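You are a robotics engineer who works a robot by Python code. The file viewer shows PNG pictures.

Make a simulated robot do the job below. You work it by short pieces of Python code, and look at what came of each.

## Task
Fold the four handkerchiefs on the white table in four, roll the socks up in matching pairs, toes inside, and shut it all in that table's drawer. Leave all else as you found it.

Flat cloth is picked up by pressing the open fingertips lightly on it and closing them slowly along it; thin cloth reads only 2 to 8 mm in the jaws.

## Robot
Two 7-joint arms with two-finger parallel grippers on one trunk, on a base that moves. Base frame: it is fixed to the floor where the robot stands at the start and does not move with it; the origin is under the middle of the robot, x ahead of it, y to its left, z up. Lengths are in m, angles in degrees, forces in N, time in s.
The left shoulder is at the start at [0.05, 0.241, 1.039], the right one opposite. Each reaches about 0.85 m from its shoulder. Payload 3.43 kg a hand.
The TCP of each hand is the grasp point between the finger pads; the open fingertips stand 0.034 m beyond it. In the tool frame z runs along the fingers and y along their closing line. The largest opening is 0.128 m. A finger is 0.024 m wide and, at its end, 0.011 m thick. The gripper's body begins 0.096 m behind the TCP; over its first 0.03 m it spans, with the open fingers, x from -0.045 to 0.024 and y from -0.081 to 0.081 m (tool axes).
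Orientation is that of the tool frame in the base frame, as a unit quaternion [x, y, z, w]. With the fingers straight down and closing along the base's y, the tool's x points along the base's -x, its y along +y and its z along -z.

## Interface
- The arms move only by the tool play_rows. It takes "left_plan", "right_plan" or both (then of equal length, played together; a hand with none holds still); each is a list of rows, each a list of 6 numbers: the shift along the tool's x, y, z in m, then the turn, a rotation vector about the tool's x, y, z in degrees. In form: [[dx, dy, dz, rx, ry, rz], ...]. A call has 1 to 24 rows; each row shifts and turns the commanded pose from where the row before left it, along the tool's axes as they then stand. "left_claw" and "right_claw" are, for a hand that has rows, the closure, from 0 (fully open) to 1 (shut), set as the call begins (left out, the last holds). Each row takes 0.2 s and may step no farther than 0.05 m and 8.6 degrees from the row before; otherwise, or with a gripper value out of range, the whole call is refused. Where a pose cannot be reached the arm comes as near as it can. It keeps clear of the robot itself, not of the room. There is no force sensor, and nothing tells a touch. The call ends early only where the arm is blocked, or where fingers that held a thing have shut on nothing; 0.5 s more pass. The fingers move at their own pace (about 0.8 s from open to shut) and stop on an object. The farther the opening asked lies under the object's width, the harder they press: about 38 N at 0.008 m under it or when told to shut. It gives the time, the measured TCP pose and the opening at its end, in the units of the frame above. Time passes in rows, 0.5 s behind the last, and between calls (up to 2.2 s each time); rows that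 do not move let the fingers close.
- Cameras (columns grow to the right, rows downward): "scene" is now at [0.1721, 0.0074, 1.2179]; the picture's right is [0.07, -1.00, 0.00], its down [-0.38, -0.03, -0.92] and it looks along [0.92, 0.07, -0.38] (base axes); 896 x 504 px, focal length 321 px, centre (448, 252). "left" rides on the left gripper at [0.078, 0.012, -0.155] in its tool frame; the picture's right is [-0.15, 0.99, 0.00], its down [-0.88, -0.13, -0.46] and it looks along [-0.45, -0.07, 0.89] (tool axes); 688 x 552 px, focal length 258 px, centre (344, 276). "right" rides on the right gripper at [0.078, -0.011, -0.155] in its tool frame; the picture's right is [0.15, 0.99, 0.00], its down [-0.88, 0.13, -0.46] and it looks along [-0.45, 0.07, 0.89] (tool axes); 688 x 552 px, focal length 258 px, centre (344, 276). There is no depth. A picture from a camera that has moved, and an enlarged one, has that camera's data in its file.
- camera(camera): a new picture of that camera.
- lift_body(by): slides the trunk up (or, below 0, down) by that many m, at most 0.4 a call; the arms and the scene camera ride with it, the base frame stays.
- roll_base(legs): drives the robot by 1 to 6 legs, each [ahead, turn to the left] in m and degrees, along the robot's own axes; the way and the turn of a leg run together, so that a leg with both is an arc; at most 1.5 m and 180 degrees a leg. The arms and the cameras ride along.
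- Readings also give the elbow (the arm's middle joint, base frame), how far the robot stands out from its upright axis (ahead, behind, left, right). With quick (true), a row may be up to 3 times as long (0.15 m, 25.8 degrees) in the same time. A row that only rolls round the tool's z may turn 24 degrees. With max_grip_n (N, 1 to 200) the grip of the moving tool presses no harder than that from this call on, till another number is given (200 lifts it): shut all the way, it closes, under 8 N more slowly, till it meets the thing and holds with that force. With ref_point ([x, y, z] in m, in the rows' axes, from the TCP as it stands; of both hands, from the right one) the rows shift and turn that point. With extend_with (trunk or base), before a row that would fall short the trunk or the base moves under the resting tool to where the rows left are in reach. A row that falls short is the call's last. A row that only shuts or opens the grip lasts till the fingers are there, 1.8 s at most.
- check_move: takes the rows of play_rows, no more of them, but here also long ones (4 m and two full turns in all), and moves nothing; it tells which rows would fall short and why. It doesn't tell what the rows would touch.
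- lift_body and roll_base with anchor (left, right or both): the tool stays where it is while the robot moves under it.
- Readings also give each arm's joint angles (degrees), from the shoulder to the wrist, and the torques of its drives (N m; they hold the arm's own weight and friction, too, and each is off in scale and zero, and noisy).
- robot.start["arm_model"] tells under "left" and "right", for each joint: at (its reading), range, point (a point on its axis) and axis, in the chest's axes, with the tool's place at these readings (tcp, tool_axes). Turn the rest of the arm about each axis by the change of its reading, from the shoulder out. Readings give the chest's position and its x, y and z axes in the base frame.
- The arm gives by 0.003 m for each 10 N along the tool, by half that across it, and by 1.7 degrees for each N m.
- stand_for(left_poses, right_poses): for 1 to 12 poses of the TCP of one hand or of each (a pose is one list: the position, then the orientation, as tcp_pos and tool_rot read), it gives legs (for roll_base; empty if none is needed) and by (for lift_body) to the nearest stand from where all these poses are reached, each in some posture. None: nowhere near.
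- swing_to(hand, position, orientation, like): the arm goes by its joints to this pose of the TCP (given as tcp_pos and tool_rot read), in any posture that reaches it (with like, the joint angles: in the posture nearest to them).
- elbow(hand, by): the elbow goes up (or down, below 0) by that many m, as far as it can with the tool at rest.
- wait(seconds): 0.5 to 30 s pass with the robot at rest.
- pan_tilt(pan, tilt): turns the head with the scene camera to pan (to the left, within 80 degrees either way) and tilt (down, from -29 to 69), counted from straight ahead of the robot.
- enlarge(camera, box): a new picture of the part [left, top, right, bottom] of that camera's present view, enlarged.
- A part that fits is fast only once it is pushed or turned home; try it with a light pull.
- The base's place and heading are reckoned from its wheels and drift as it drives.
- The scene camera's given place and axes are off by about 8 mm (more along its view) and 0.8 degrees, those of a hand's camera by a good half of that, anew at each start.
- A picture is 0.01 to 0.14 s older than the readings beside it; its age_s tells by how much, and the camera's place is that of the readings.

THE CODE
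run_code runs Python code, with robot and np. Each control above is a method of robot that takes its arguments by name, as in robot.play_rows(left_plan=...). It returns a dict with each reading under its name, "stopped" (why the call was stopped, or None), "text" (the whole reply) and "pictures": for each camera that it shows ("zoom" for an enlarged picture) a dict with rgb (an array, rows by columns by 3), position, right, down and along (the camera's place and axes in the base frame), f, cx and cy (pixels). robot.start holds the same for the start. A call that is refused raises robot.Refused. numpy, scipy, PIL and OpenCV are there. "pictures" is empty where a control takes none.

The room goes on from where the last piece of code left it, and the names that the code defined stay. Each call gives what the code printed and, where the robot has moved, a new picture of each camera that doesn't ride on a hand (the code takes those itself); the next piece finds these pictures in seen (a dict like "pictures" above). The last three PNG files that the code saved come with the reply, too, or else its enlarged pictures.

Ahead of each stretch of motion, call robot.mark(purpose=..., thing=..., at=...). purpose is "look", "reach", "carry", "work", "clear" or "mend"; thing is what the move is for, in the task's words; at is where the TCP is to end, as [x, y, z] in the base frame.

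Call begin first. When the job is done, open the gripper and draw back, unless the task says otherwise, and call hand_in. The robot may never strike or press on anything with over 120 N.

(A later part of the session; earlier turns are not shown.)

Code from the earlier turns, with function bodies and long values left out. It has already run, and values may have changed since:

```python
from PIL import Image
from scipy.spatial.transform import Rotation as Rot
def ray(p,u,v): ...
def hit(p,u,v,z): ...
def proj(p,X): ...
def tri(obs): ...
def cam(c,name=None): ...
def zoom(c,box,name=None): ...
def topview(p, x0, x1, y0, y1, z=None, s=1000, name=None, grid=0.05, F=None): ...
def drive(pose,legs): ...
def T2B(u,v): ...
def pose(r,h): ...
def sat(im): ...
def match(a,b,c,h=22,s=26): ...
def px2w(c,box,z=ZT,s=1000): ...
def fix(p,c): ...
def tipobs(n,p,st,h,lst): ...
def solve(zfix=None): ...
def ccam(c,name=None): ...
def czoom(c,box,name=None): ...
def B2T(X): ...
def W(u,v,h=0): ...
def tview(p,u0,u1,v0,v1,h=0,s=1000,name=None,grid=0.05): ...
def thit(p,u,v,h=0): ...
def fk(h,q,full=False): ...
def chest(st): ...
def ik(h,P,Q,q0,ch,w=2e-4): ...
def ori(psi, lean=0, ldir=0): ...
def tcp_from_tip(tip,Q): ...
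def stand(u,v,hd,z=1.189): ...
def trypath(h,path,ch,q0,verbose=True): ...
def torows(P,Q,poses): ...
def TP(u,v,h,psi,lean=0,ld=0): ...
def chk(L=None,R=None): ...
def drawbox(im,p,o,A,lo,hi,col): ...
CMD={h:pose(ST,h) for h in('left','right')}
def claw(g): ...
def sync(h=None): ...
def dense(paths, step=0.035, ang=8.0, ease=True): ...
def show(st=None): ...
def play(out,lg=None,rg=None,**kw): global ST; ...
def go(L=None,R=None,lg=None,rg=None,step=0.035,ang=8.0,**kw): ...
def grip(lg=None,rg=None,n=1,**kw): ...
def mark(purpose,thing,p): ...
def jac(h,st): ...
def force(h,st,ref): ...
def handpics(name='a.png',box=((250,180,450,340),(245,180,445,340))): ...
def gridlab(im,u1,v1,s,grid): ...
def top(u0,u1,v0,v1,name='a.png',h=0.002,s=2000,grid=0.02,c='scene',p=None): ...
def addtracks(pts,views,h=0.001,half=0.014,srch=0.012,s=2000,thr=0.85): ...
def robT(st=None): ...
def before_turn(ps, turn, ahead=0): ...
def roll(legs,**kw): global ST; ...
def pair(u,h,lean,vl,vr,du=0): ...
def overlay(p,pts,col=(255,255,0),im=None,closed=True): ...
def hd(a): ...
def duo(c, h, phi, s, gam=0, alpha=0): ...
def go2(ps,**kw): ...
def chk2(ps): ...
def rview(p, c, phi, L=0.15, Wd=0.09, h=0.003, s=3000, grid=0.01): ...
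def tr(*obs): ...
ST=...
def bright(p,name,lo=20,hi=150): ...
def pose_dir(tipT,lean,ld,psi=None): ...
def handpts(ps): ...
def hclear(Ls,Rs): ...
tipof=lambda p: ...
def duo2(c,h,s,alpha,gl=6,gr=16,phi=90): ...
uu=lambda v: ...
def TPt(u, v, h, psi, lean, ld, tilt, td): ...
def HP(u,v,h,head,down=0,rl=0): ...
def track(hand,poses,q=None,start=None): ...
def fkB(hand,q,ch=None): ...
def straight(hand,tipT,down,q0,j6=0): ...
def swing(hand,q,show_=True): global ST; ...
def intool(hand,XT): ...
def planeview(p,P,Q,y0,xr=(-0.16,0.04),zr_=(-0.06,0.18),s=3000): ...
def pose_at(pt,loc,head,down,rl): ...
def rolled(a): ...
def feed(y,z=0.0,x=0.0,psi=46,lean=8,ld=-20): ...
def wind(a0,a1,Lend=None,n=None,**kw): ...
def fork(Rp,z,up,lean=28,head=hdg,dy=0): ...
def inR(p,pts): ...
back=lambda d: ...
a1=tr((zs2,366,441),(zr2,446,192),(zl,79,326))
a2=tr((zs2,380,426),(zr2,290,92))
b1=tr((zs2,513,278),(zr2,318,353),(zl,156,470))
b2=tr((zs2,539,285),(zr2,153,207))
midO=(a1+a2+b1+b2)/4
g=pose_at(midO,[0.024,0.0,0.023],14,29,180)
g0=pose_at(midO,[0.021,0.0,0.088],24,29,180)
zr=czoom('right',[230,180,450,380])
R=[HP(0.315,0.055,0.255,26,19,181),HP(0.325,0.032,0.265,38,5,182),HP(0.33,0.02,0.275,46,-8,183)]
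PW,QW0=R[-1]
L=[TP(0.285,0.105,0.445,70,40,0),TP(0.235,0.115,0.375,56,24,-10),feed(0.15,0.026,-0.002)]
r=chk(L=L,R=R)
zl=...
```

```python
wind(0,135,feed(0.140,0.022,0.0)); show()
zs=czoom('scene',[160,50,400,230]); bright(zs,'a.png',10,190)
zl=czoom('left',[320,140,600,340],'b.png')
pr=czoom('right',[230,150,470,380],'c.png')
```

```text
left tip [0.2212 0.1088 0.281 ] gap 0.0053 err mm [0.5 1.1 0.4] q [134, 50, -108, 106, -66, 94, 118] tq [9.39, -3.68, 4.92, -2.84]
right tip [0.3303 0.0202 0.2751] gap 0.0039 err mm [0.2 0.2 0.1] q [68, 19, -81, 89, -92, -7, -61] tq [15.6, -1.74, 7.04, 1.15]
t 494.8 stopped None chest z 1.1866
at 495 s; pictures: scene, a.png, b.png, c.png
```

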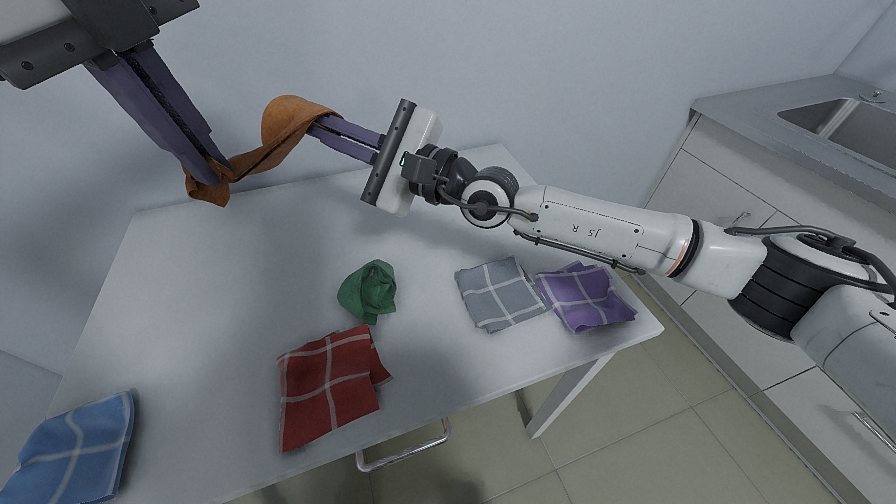

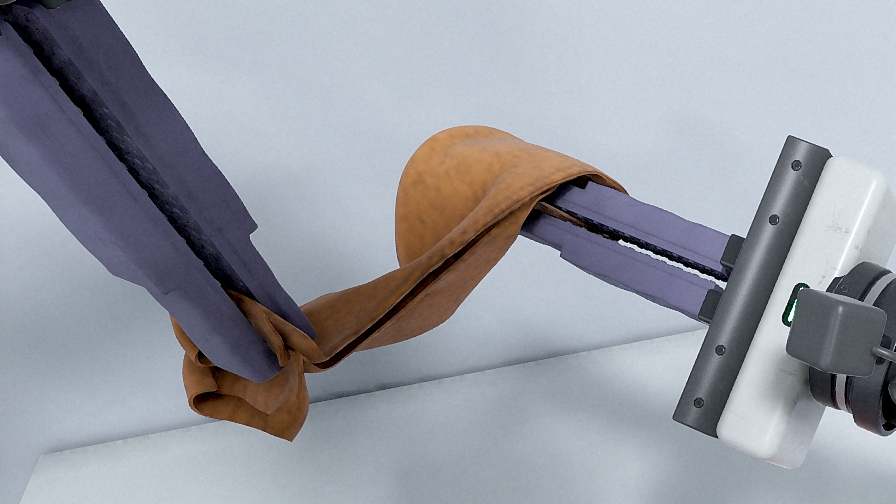

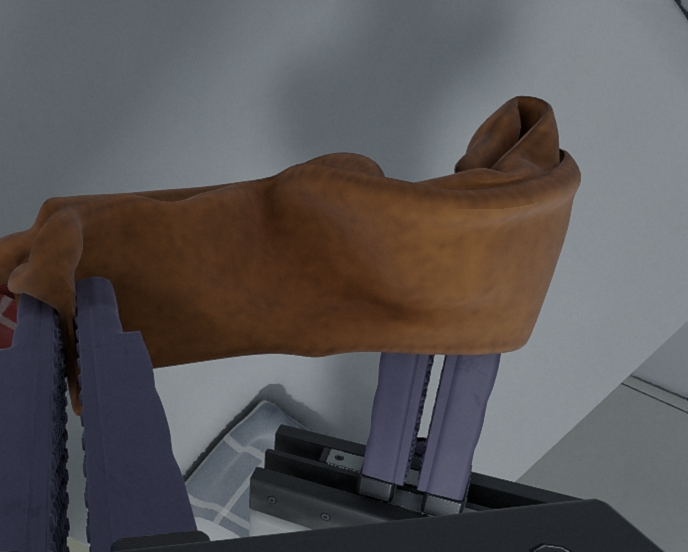

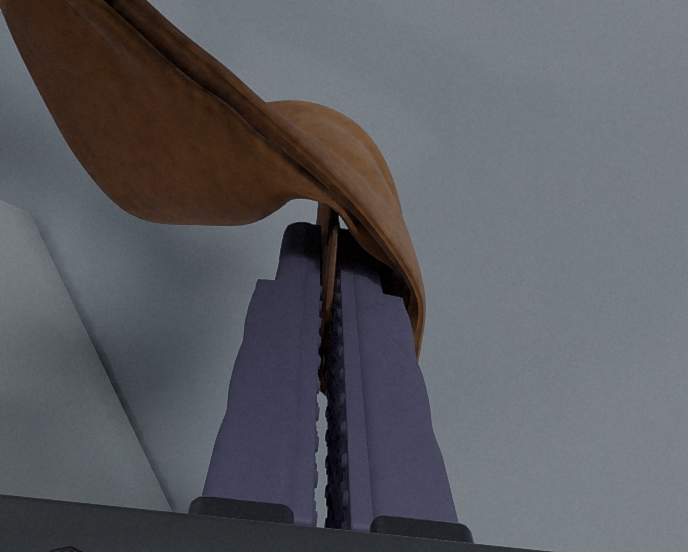

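```python
wind(135,255,feed(0.106,0.024,0.003)); show()
zs=czoom('scene',[160,50,400,230]); bright(zs,'a.png',10,190)
zl=czoom('left',[300,140,560,340],'b.png')
pr=czoom('right',[230,150,470,380]); bright(pr,'c.png',5,150)
```

```text
left tip [0.2475 0.0874 0.2766] gap 0.0053 err mm [0.7 1.3 0.5] q [131, 45, -108, 99, -67, 92, 116] tq [10.66, -2.54, 4.99, -1.85]
right tip [0.3296 0.0201 0.2747] gap 0.0039 err mm [-0.5  0.1 -0.3] q [70, 19, -83, 89, -89, -9, 58] tq [16.02, -0.9, 6.9, 0.44]
t 497.0 stopped None chest z 1.1875
at 499 s; pictures: scene, a.png, b.png, c.png
```

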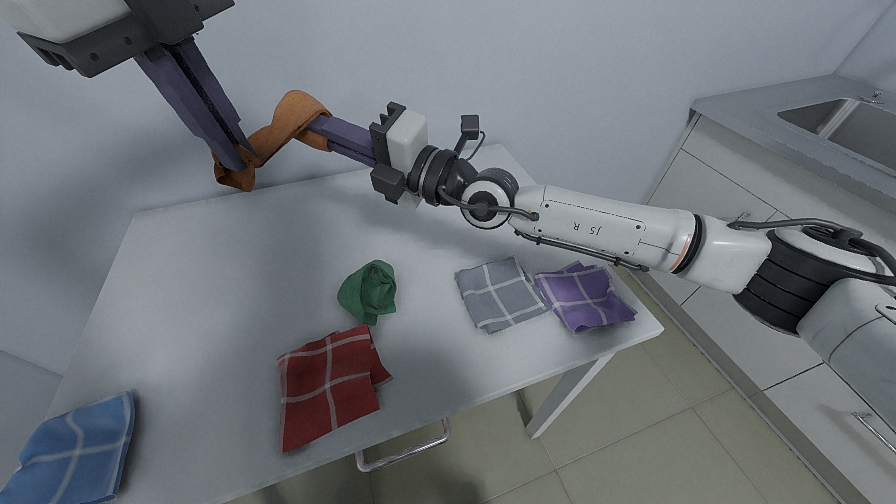

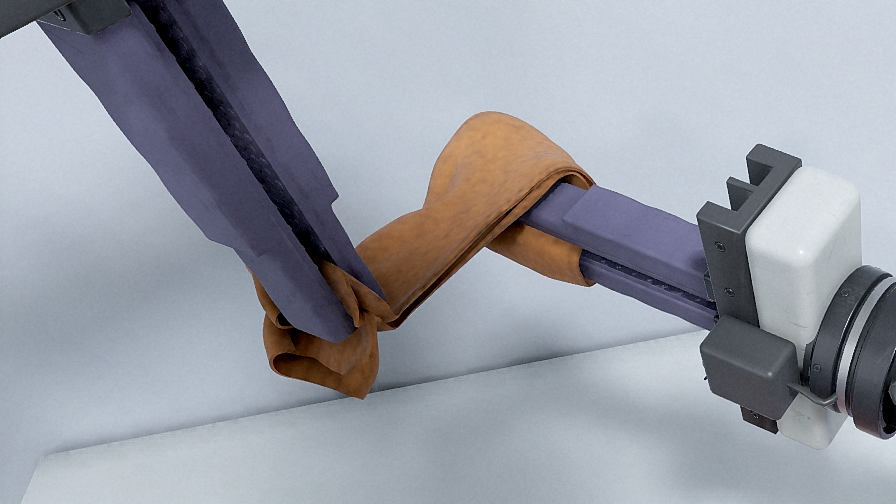

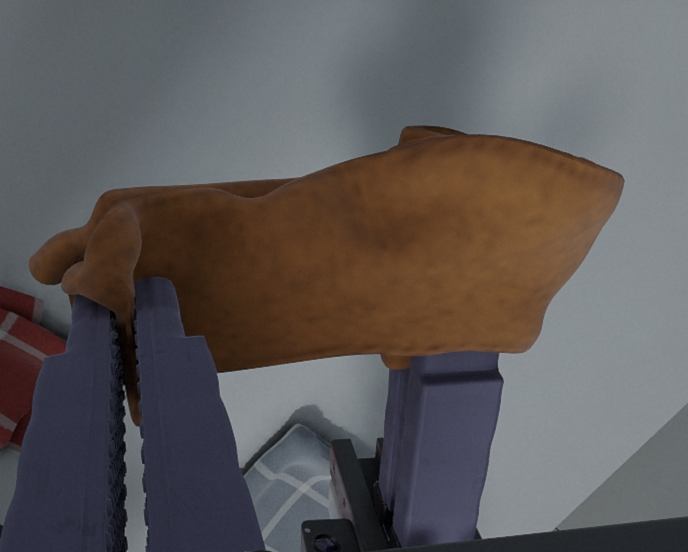

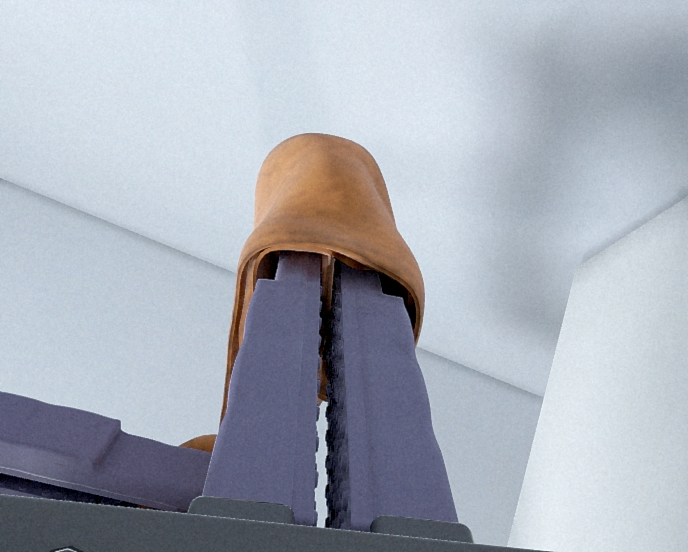

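```python
wind(255,360,feed(0.068,0.021,0.007)); show(); print(ST["right joints allow a turn about the tool's z of"])
zs=czoom('scene',[180,50,400,220]); bright(zs,'a.png',10,190)
zl=czoom('left',[290,150,510,330],'b.png')
pr=czoom('right',[230,150,470,380]); bright(pr,'c.png',5,150)
for tot in(30,45,60,90):
    n=int(np.ceil(tot/15)); r=robot.check_move(right_plan=[[0,0,0,0,0,tot/n]]*n); print(tot,r['text'])
```

```text
left tip [0.2735 0.0594 0.2709] gap 0.0053 err mm [0.8 1.2 1. ] q [128, 40, -108, 91, -68, 90, 114] tq [10.36, -2.77, 4.28, -1.4]
right tip [0.3298 0.0204 0.2736] gap 0.0036 err mm [-0.3  0.3 -1.2] q [71, 19, -84, 89, -90, -9, 164] tq [17.45, 0.16, 8.43, 0.37]
t 501.2 stopped None chest z 1.1859
[0.0, -360.0]
30 right hand would fall short: row 1 (row 1: joint 7 at its end (1 is at the shoulder); short by 0.001 m and 6.0 degrees; another posture of the arm reaches the last pose; with extend_with the robot looks for a place from which the rows are in reach)
45 right hand would fall short: row 1 (row 1: joint 7 at its end (1 is at the shoulder); short by 0.001 m and 6.0 degrees; another posture of the arm reaches the last pose; with extend_with the robot looks for a place from which the rows are in reach)
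60 right hand would fall short: row 1 (row 1: joint 7 at its end (1 is at the shoulder); short by 0.001 m and 6.0 degrees; another posture of the arm reaches the last pose; with extend_with the robot looks for a place from which the rows are in reach)
90 right hand would fall short: row 1 (row 1: joint 7 at its end (1 is at the shoulder); short by 0.001 m and 6.0 degrees; another posture of the arm reaches the last pose; with extend_with the robot looks for a place from which the rows are in reach)
at 503 s; pictures: scene, a.png, b.png, c.png
```

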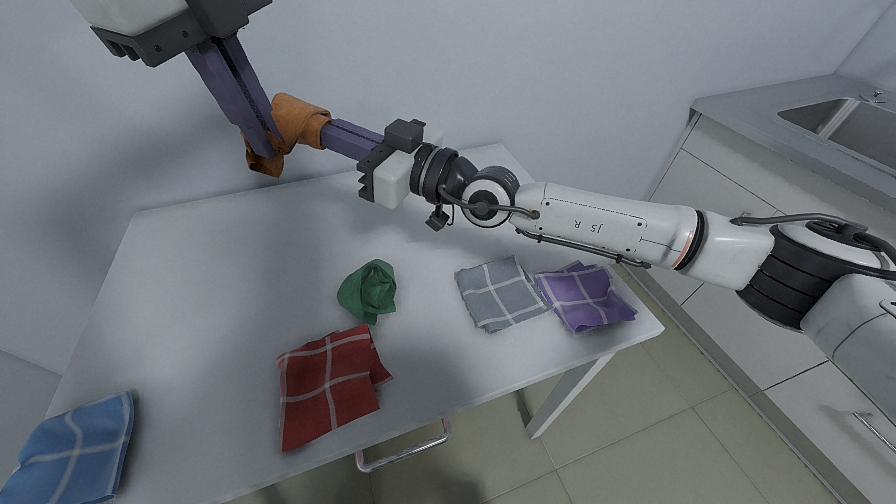

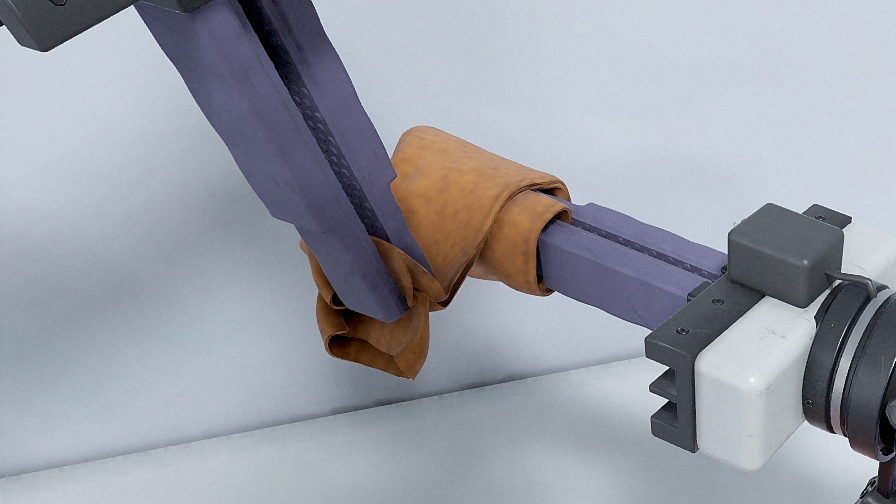

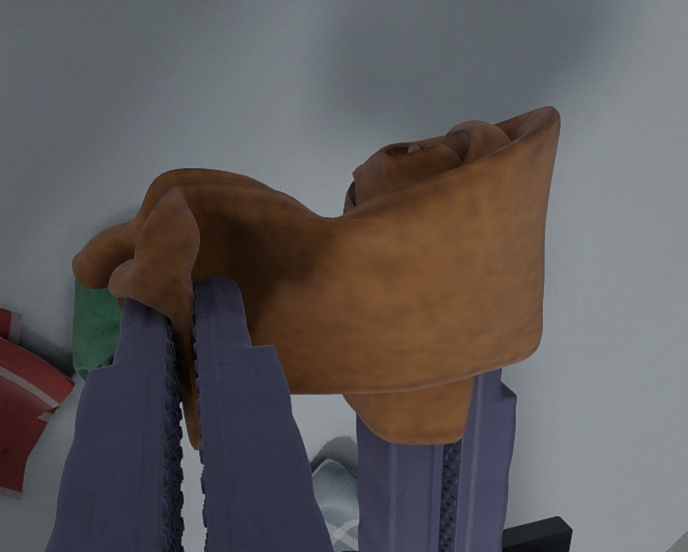

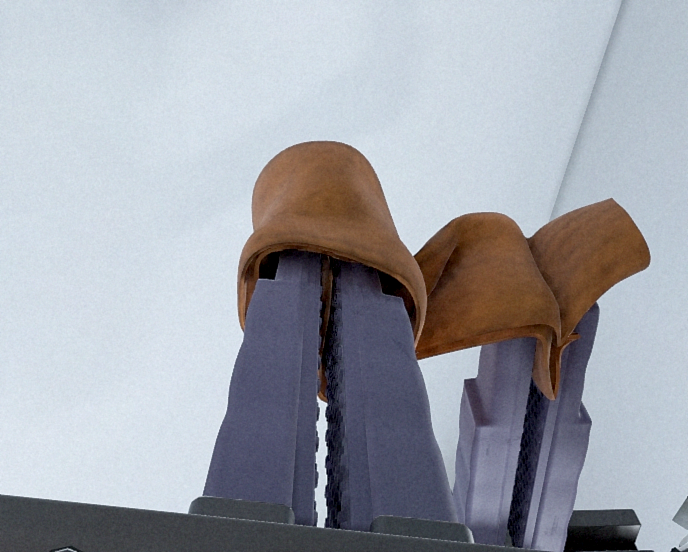

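```python
ctr=B2T(PW+QW0.apply([0,0,0.025]))
def frame(head,down): return pose_at(ctr,[0,0,0.025],head,down,183)
def both(head,down,a,y,z,x):
    P,Q=frame(head,down); t=B2T(P+Q.apply([x,y,z]))
    return TP(*t,head,8,-20),(P,Q*Rot.from_euler('z',a,degrees=True))
seq=[both(42,-6,362,0.067,0.021,0.007),both(38,-4,380,0.060,0.021,0.010),both(34,-3,402,0.052,0.021,0.014)]
ext=[both(32,-2,425,0.052,0.021,0.014),both(30,-2,450,0.052,0.021,0.014)]
print(track('right',[s_[1] for s_ in seq]),track('right',[s_[1] for s_ in seq+ext]),hclear([s_[0] for s_ in seq],[s_[1] for s_ in seq]))
r=chk2(seq); r2=chk2(seq+ext)
```

```text
(array([ 82.,  18., -97.,  98., -29., -30., 156.]), np.float64(0.0)) (array([ 66.,  16., -79., 100., -12., -31., 170.]), np.float64(0.0)) [0.069, 0.067, 0.065, 0.064, 0.062, 0.061, 0.059, 0.058, 0.057, 0.055]
every row is in reach
every row is in reach
at 503 s; pictures: scene
```

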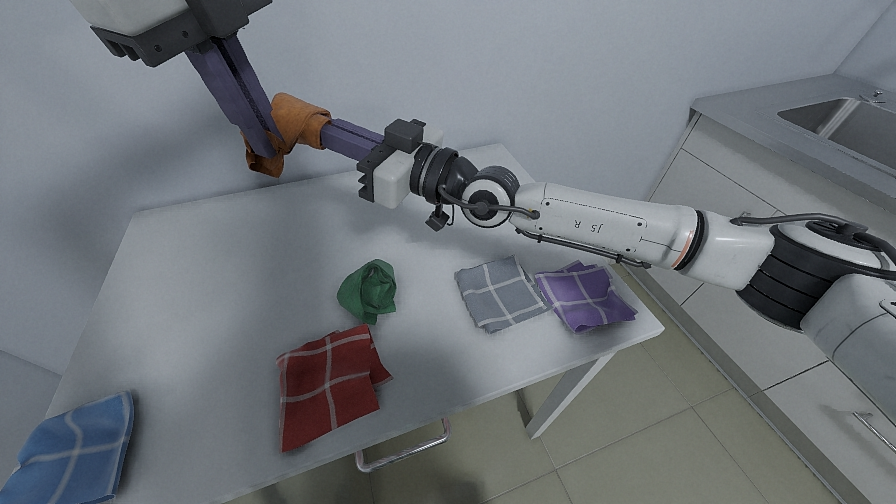

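```python
seq=[both(42,-6,362,0.066,0.021,0.007),both(38,-4,380,0.058,0.021,0.008),both(34,-3,400,0.048,0.021,0.010)]
go2(seq,step=0.01,ang=7); show()
L=[both(34,-3,400,0.051,0.021,0.008)[0],both(34,-3,400,0.068,0.030,-0.04)[0],both(34,-3,400,0.03,0.05,-0.085)[0]]
mark('clear','orange socks',L[-1])
go(L=L,lg=0.016,step=[0.0012,0.015,0.02],max_grip_n=200); show()
zs=czoom('scene',[180,40,400,220]); bright(zs,'a.png',10,190)
zl=czoom('left',[270,170,490,350],'b.png')
pr=czoom('right',[200,130,500,400]); bright(pr,'c.png',5,150)
```

```text
left tip [0.2946 0.0517 0.2697] gap 0.0053 err mm [0.7 0.3 3.6] q [125, 37, -107, 86, -69, 91, 100] tq [8.61, -2.25, 2.47, -1.32]
right tip [0.3312 0.0187 0.2692] gap 0.0036 err mm [ 0.  -0.  -4.6] q [78, 18, -93, 98, -26, -28, 148] tq [18.5, -0.44, 11.23, 0.09]
t 504.9 stopped None chest z 1.1872
left tip [0.3265 0.0477 0.3613] gap 0.0162 err mm [-0.   1.4 -0.1] q [128, 26, -104, 61, -67, 103, 87] tq [13.68, -1.25, 4.34, -2.25]
right tip [0.3317 0.0185 0.2739] gap 0.0039 err mm [ 0.5 -0.1 -0.2] q [78, 18, -92, 98, -27, -28, 148] tq [15.07, -0.59, 7.19, 0.75]
t 508.3 stopped None chest z 1.1872
at 509 s; pictures: scene, a.png, b.png, c.png
```

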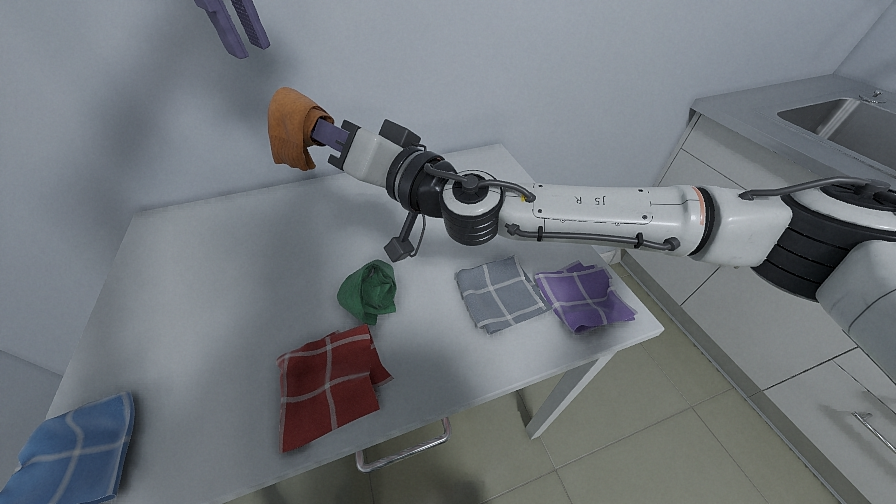

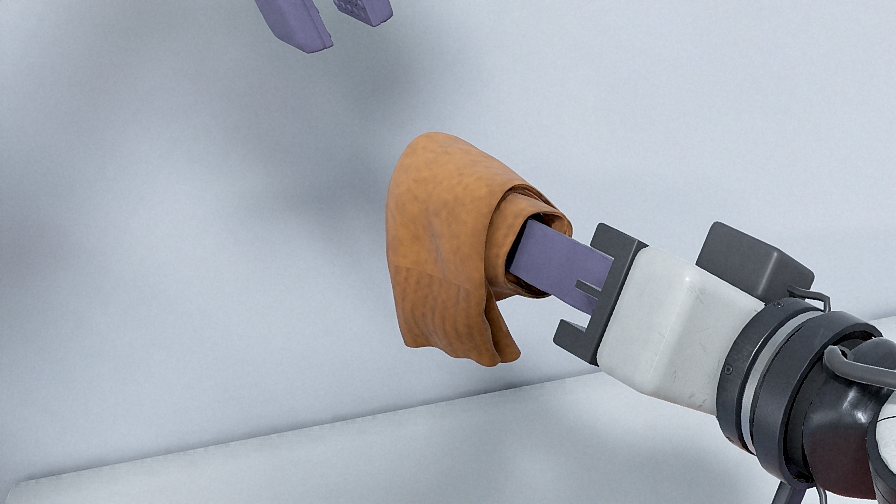

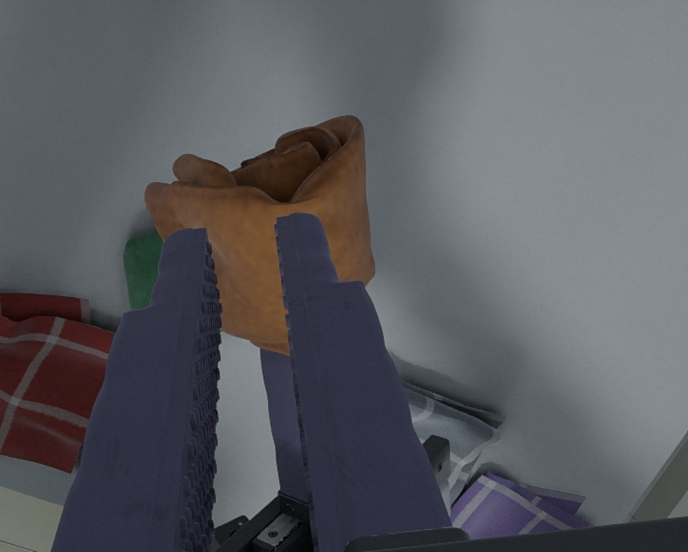

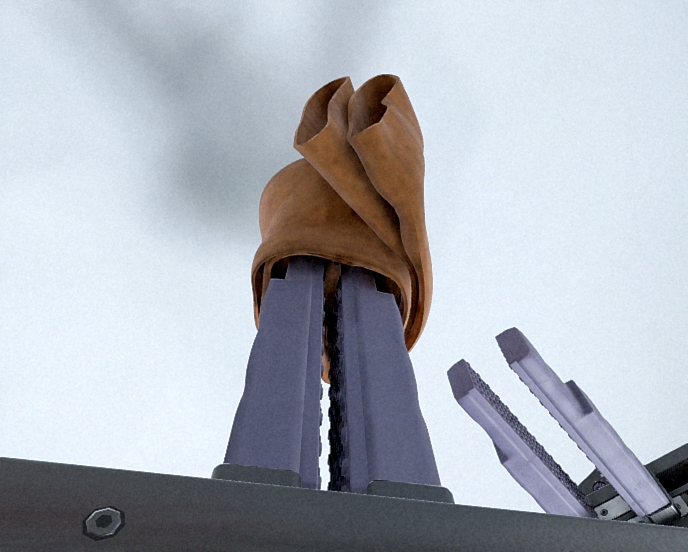

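```python
PF,QF=frame(34,-3)
def inF(X): return np.round(QF.inv().apply(W(*X)-PF),4)
for nm,obs in[('outer cuff near corner',((zs,490,366),(pr,352,132))),('inner cuff near corner',((zs,517,358),(pr,297,145))),('outer cuff far corner',((zs,405,346),(pr,392,76))),('top far rim',((zs,432,132),(zl,357,117)))]:
    print(nm,end=' '); X=tr(*obs); print('   frame x(down),y(left),z',inF(X))
for X in ([0,0,0.034],[-0.022,0,0.034],[-0.022,0,0.06],[-0.022,0,0.075],[0,0.025,0.06],[0,-0.025,0.06],[0,0.04,0.06],[0,-0.04,0.06]):
    Xw=PF+QF.apply(X); print(X,np.round(proj(zl,Xw)),np.round(proj(zs,Xw)))
```

```text
outer cuff near corner [0.2845 0.0318 0.2306] [[3.2, -3.3], [4.1, -7.3]]
   frame x(down),y(left),z [0.0438 0.0349 0.0004]
inner cuff near corner [0.2948 0.0205 0.2255] [[2.7, -2.3], [3.2, -5.4]]
   frame x(down),y(left),z [0.0482 0.0195 0.0023]
outer cuff far corner [0.3102 0.0701 0.2327] [[1.2, -1.7], [1.4, -2.9]]
   frame x(down),y(left),z [0.0448 0.0522 0.0432]
top far rim [0.3698 0.0285 0.305 ] [[7.6, -4.1], [-12.5, -3.1]]
   frame x(down),y(left),z [-0.0294 -0.0119  0.0731]
[0, 0, 0.034] [300. 214.] [487. 225.]
[-0.022, 0, 0.034] [315. 231.] [475. 178.]
[-0.022, 0, 0.06] [307. 157.] [439. 160.]
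[-0.022, 0, 0.075] [302. 110.] [420. 150.]
[0, 0.025, 0.06] [223. 156.] [406. 224.]
[0, -0.025, 0.06] [360. 131.] [496. 191.]
[0, 0.04, 0.06] [181. 164.] [377. 234.]
[0, -0.04, 0.06] [401. 123.] [521. 181.]
at 509 s; pictures: none, as the robot has not moved
```

```python
def take(x,y,z=0.0505,lean=3):
    t=B2T(PF+QF.apply([x,y,z])); return TP(*t,34,lean,34)
L=[take(-0.045,0.016),take(-0.018,0.014),take(0.022,-0.004)]
r=chk(L=L); print(min(hclear(L,[CMD['right']]*3)))
if 'every row' in r['text']:
    mark('reach','orange socks',L[-1])
    go(L=L[:1],lg=0.085,step=0.014)
    go(L=L[1:],lg=0.066,step=0.008); show()
    zs=czoom('scene',[200,40,400,220]); bright(zs,'a.png',10,190)
    zl=czoom('left',[240,170,460,350],'b.png')
    pr=czoom('right',[200,130,500,400]); bright(pr,'c.png',5,150)
```

```text
every row is in reach
0.019
left tip [0.3475 0.027  0.2522] gap 0.0664 err mm [ 0.1  0.9 -0.7] q [117, 22, -109, 57, -68, 97, 86] tq [15.3, -0.4, 4.51, -2.18]
right tip [0.3316 0.0183 0.2741] gap 0.0039 err mm [ 0.4 -0.3 -0.1] q [78, 18, -92, 98, -26, -28, 148] tq [14.67, -1.63, 7.1, 0.91]
t 512.3 stopped None chest z 1.1873
at 513 s; pictures: scene, a.png, b.png, c.png
```

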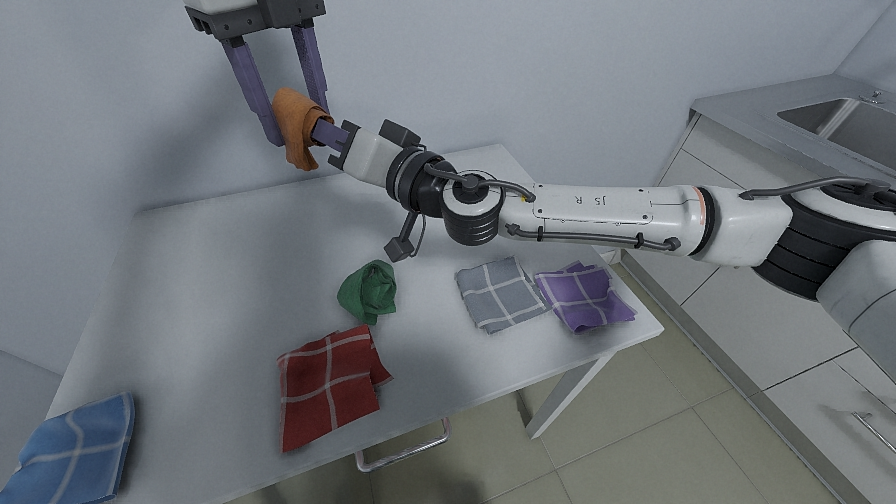

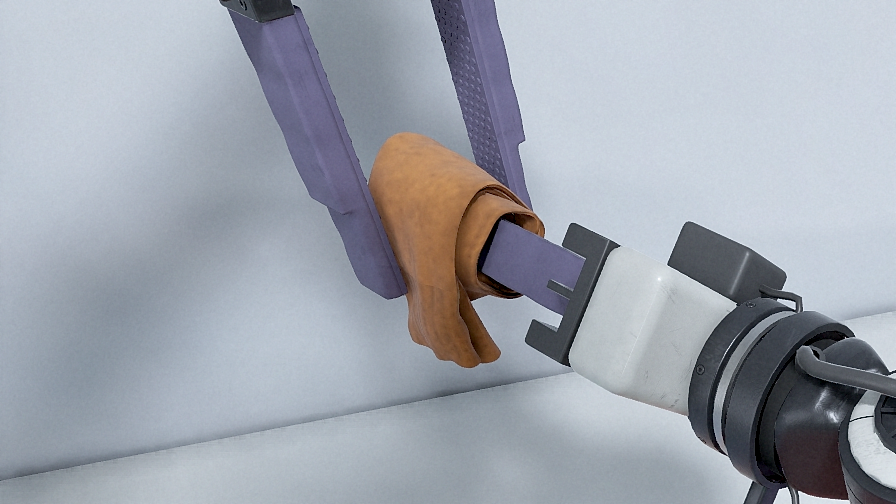

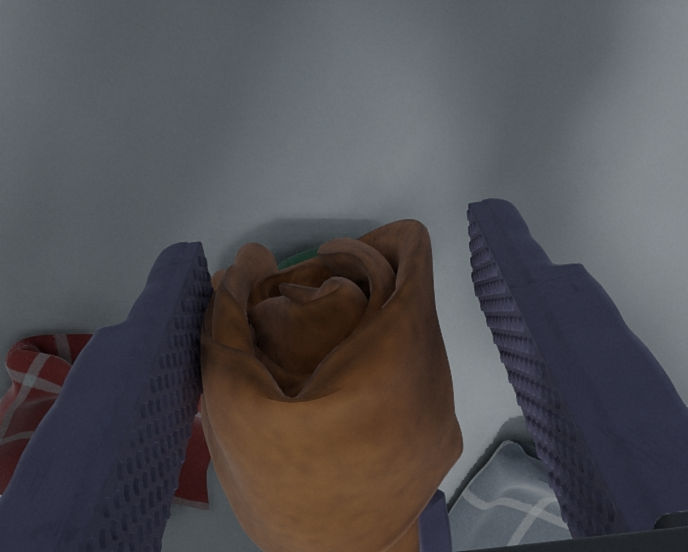

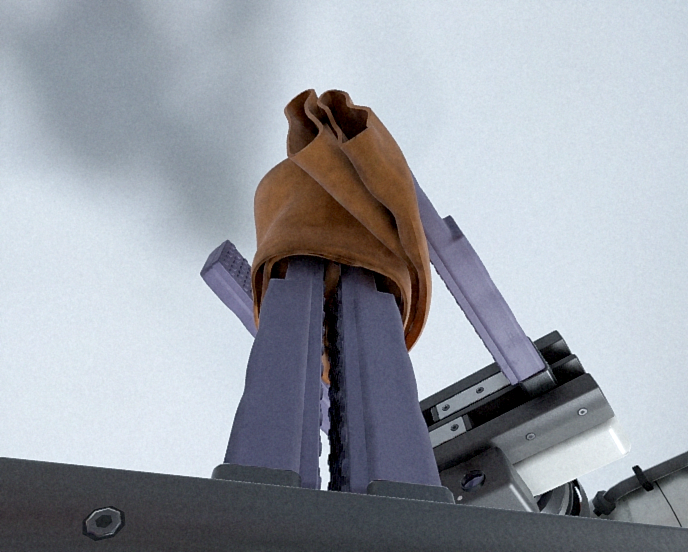

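```python
show()
```

```text
left tip [0.3475 0.027  0.2522] gap 0.0664 err mm [ 0.1  0.9 -0.7] q [117, 22, -109, 57, -68, 97, 86] tq [15.3, -0.4, 4.51, -2.18]
right tip [0.3316 0.0183 0.2741] gap 0.0039 err mm [ 0.4 -0.3 -0.1] q [78, 18, -92, 98, -26, -28, 148] tq [14.67, -1.63, 7.1, 0.91]
t 512.3 stopped None chest z 1.1873
at 513 s; pictures: none, as the robot has not moved
```

```python
s=ccam('scene','s.png')
c=proj(s,W(0.34,0.02,0.26)); print(c)
z=czoom('scene',[c[0]-70,c[1]-55,c[0]+70,c[1]+55],'a.png')
l=ccam('left'); r=ccam('right')
Image.fromarray(np.hstack([l['rgb'],r['rgb']])).save('b.png')
```

```text
[306.0781 127.6102]
at 513 s; pictures: s.png, a.png, b.png
```

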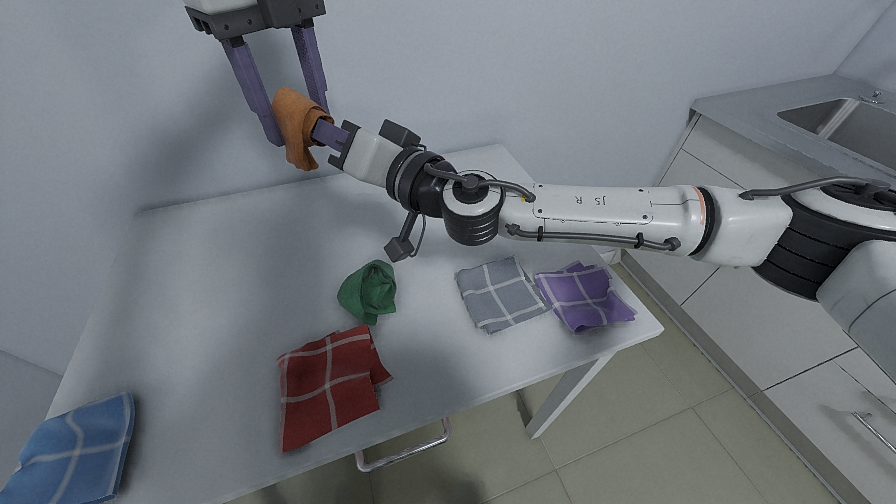

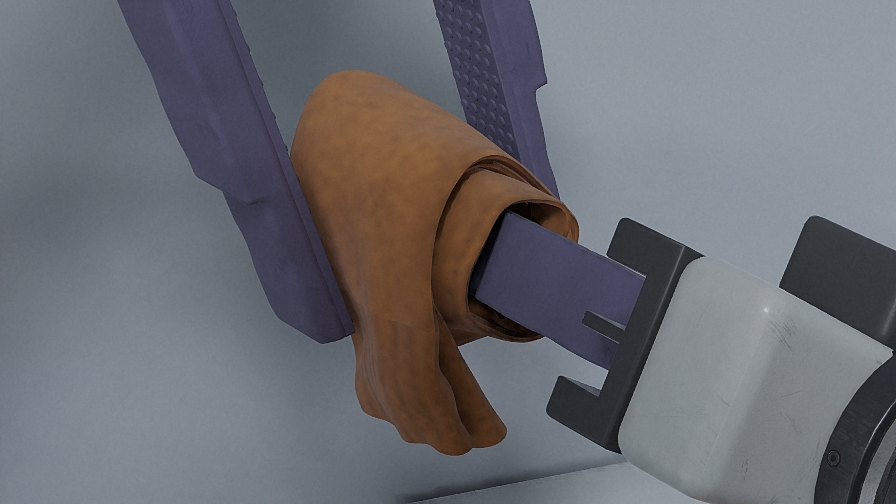

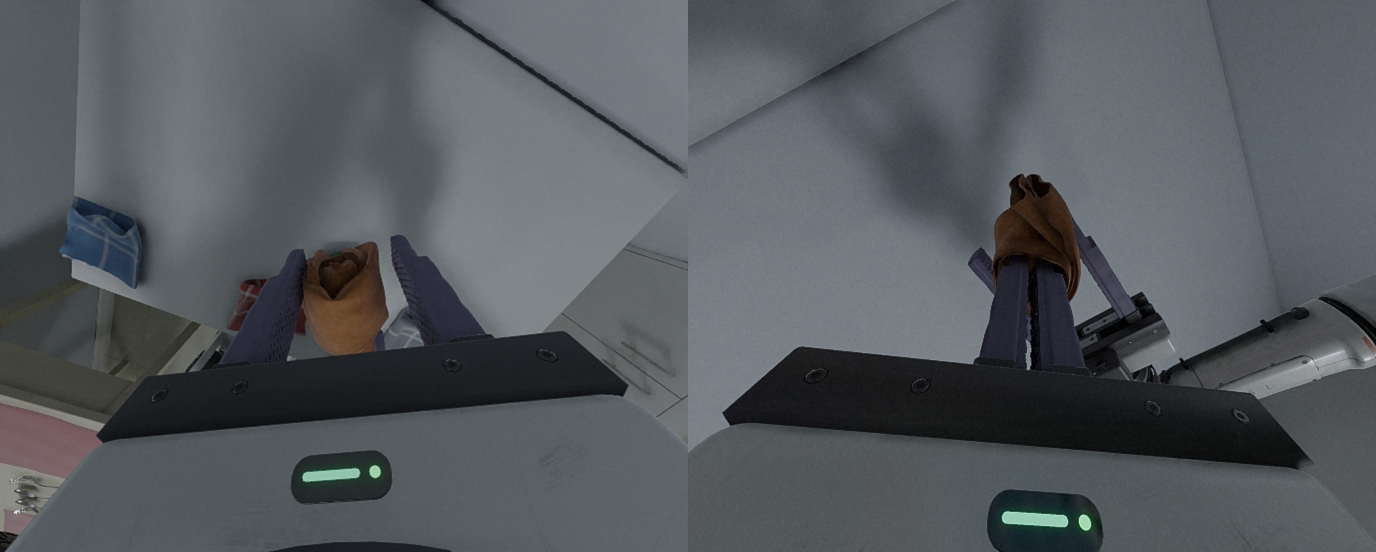

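```python
zl=czoom('left',[270,215,450,365]); zr=czoom('right',[260,160,450,320])
a=bright(zl,None,10,140); b=bright(zr,None,5,130)
hh=min(a.shape[0],b.shape[0])
Image.fromarray(np.hstack([a[:hh],b[:hh]])).save('a.png')
print(inF(tipof(CMD['left'])), inF(tipof(CMD['right'])))
print(PF,QF.as_quat())
```

```text
[ 0.022  -0.004   0.0505] [ 0.    -0.     0.034]
[1.1095 0.2184 1.1104] [ 0.2082 -0.6561 -0.2553 -0.679 ]
at 513 s; pictures: a.png
```

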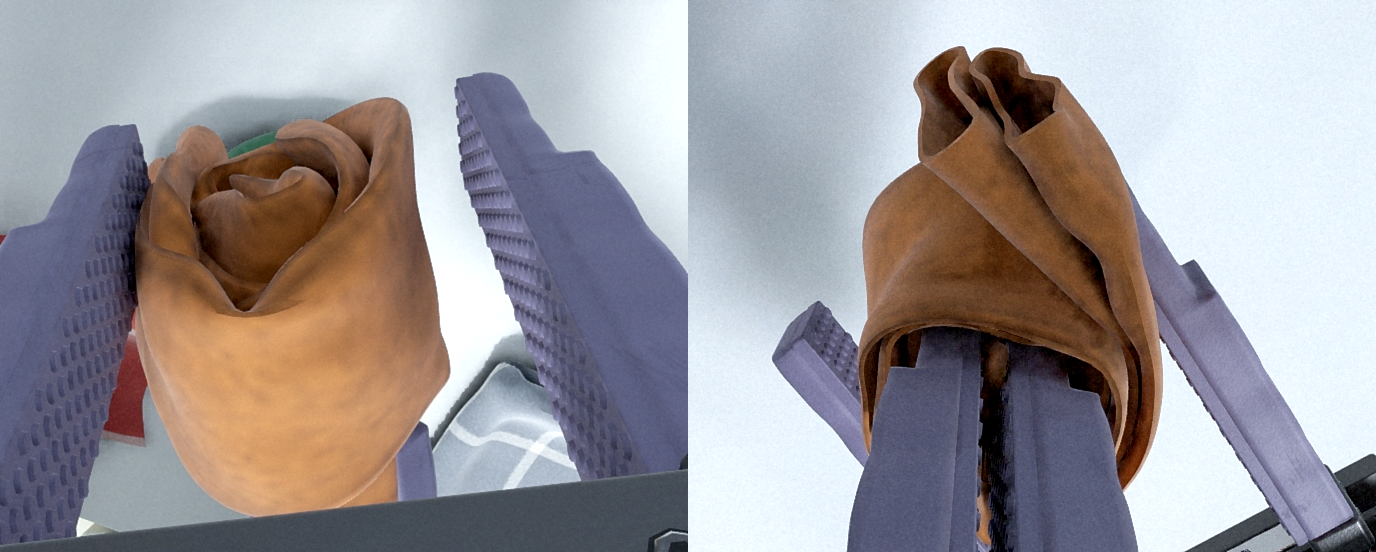

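```python
p=take(0.022,0.001)
mark('reach','orange sock roll',p)
go(L=[p,p,p,p,p,p],lg=0.0,max_grip_n=10)
show()
zl=czoom('left',[270,215,450,365]); zr=czoom('right',[260,160,450,320])
a=bright(zl,None,10,140); b=bright(zr,None,5,130)
hh=min(a.shape[0],b.shape[0])
Image.fromarray(np.hstack([a[:hh],b[:hh]])).save('a.png')
z=czoom('scene',[c[0]-70,c[1]-55,c[0]+70,c[1]+55],'b.png')
```

```text
left tip [0.3446 0.0317 0.2534] gap 0.0518 err mm [-0.1  1.4  0.3] q [117, 23, -109, 59, -68, 97, 87] tq [14.97, -0.38, 4.54, -2.18]
right tip [0.3315 0.0183 0.2742] gap 0.0039 err mm [ 0.3 -0.3 -0. ] q [78, 18, -92, 98, -26, -28, 148] tq [14.88, -0.85, 6.98, 0.84]
t 513.9 stopped None chest z 1.1873
at 514 s; pictures: scene, a.png, b.png
```

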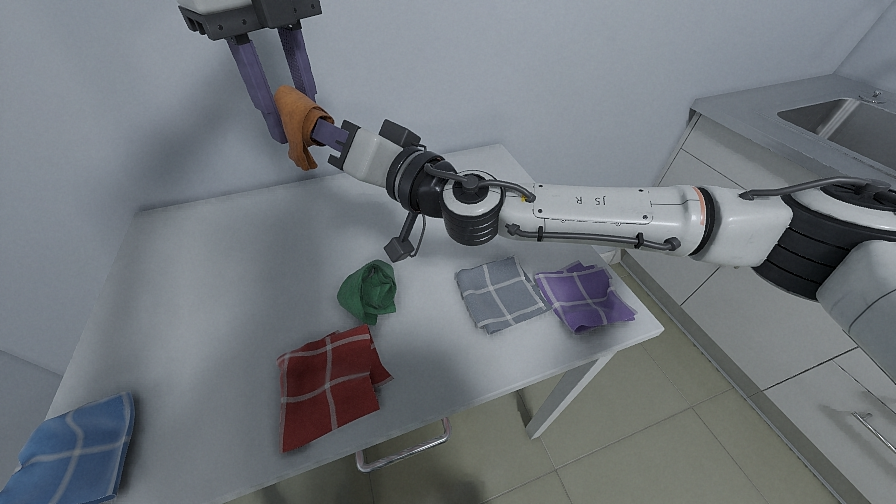

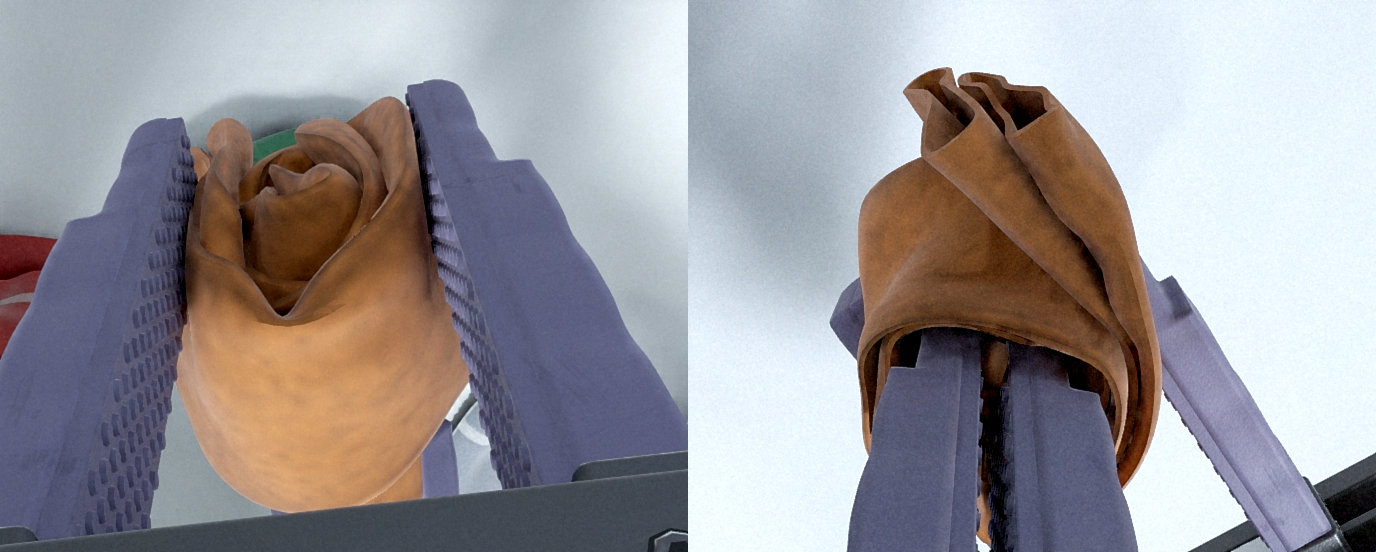

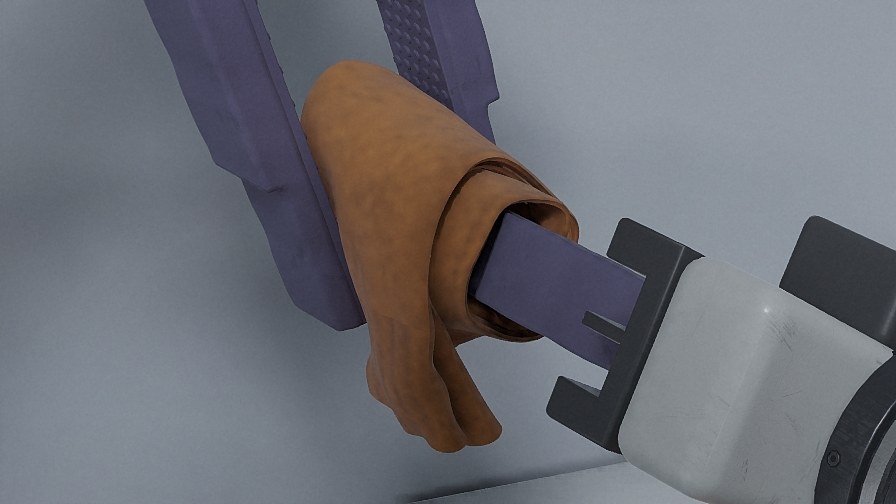

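```python
r=robot.camera(camera='left'); print([k for k in r.keys()]); print(r['text'][:800])
zl=czoom('left',[270,215,450,365]); zr=czoom('right',[260,160,450,320])
a=bright(zl,None,10,140); b=bright(zr,None,5,130)
hh=min(a.shape[0],b.shape[0])
Image.fromarray(np.hstack([a[:hh],b[:hh]])).save('a.png')
```

```text
['stopped', 'text', 'taken', 'pictures']
taken
at 514 s; pictures: a.png
```

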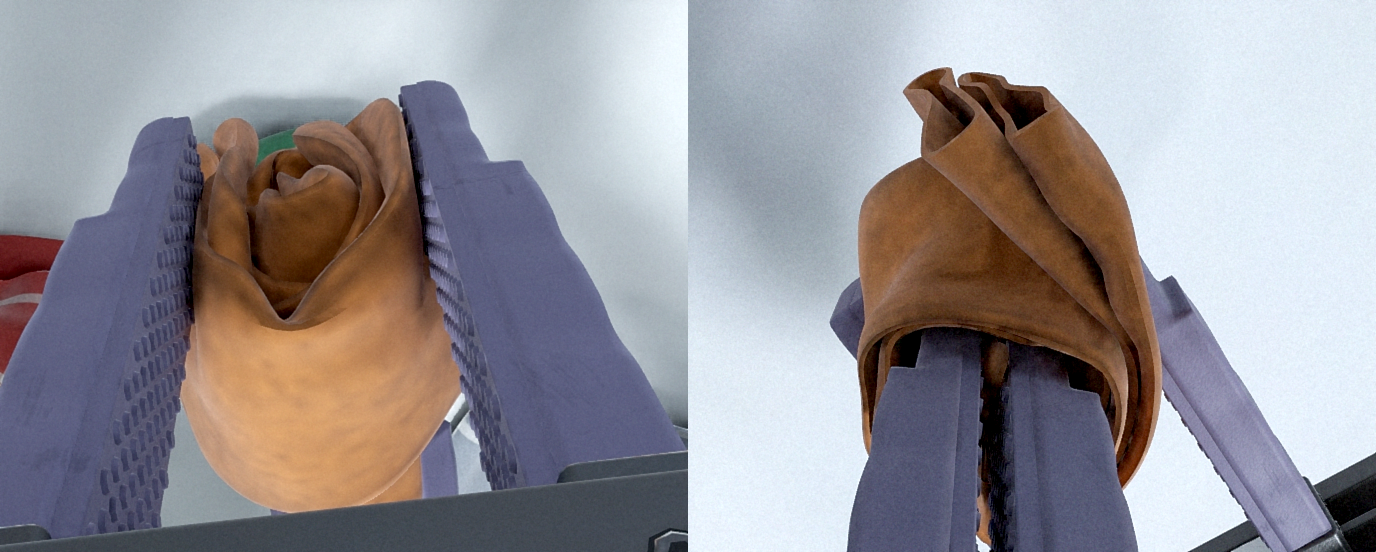

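```python
grip(lg=0.0,n=1,max_grip_n=14)
show()
zl=czoom('left',[270,215,450,365]); zr=czoom('right',[260,160,450,320])
a=bright(zl,None,10,140); b=bright(zr,None,5,130)
hh=min(a.shape[0],b.shape[0])
Image.fromarray(np.hstack([a[:hh],b[:hh]])).save('a.png')
z=czoom('scene',[c[0]-70,c[1]-55,c[0]+70,c[1]+55],'b.png')
```

```text
left tip [0.3456 0.0321 0.2532] gap 0.0333 err mm [0.8 1.9 0.1] q [117, 23, -109, 59, -68, 97, 86] tq [14.54, -2.62, 4.4, -1.92]
right tip [0.3311 0.018  0.274 ] gap 0.0039 err mm [-0.1 -0.6 -0.1] q [78, 18, -92, 98, -27, -28, 148] tq [15.32, -1.74, 7.29, 0.66]
t 515.2 stopped None chest z 1.1872
at 517 s; pictures: scene, a.png, b.png
```

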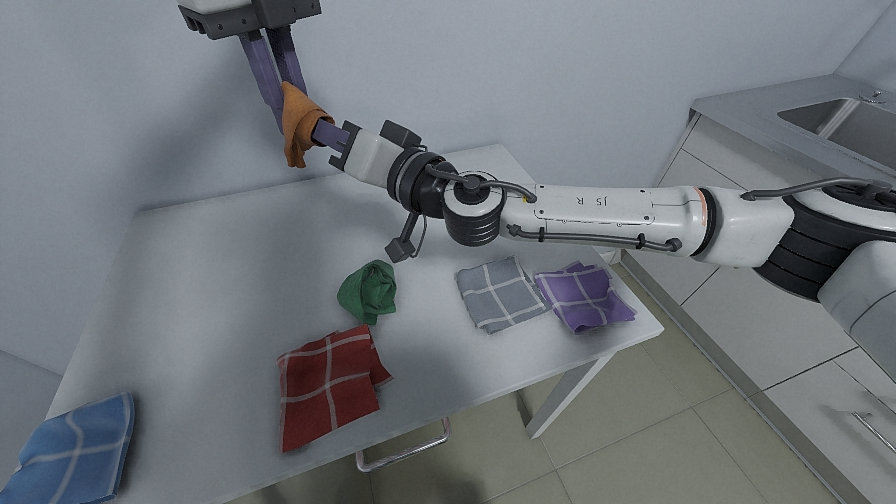

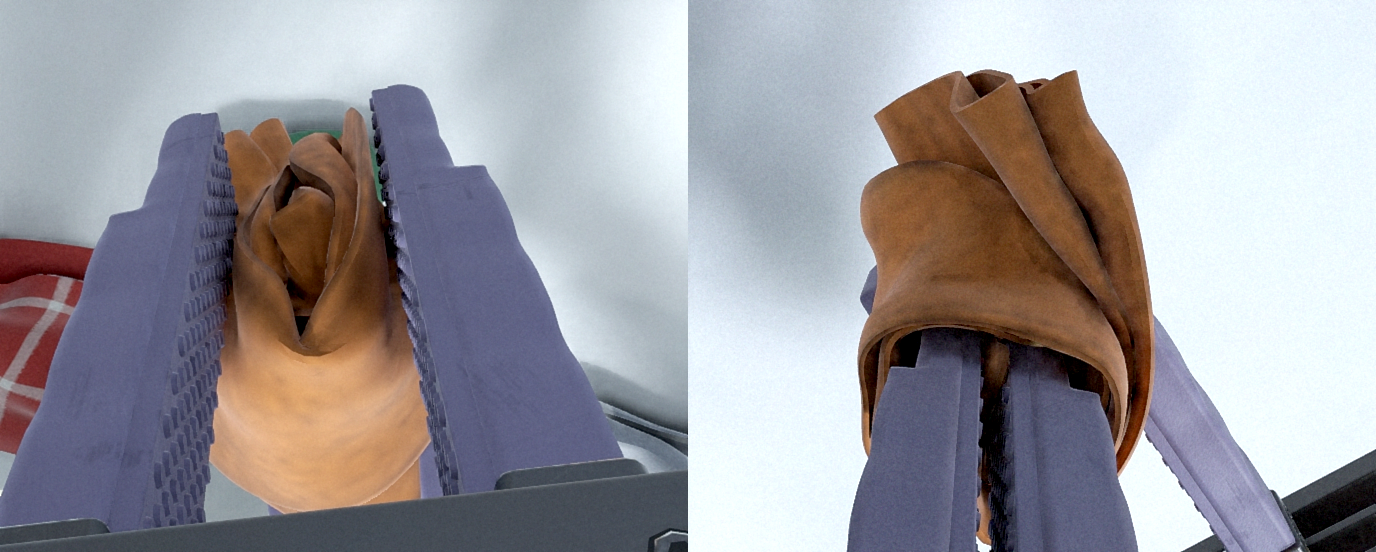

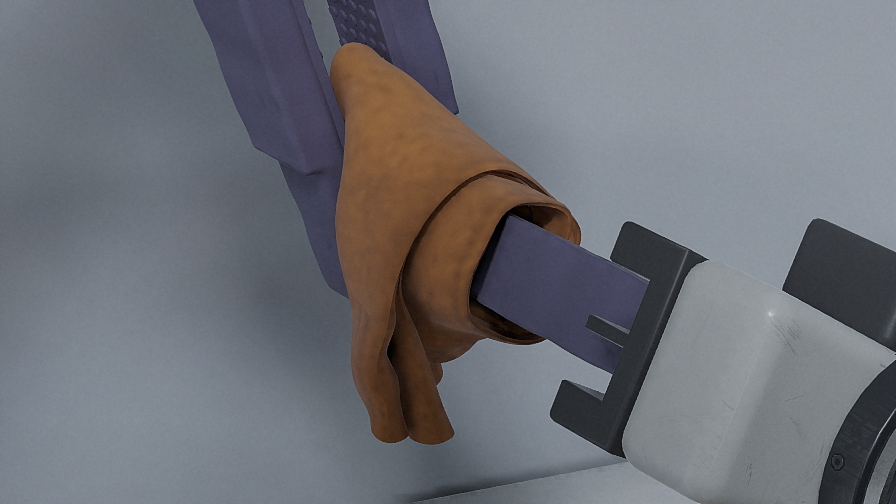

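```python
zl=czoom('left',[270,215,450,365]); zr=czoom('right',[260,160,450,320])
a=bright(zl,None,10,140); b=bright(zr,None,5,130)
hh=min(a.shape[0],b.shape[0])
Image.fromarray(np.hstack([a[:hh],b[:hh]])).save('a.png')
z=czoom('scene',[c[0]-70,c[1]-55,c[0]+70,c[1]+55],'b.png')
```

```text
at 519 s; pictures: a.png, b.png
```

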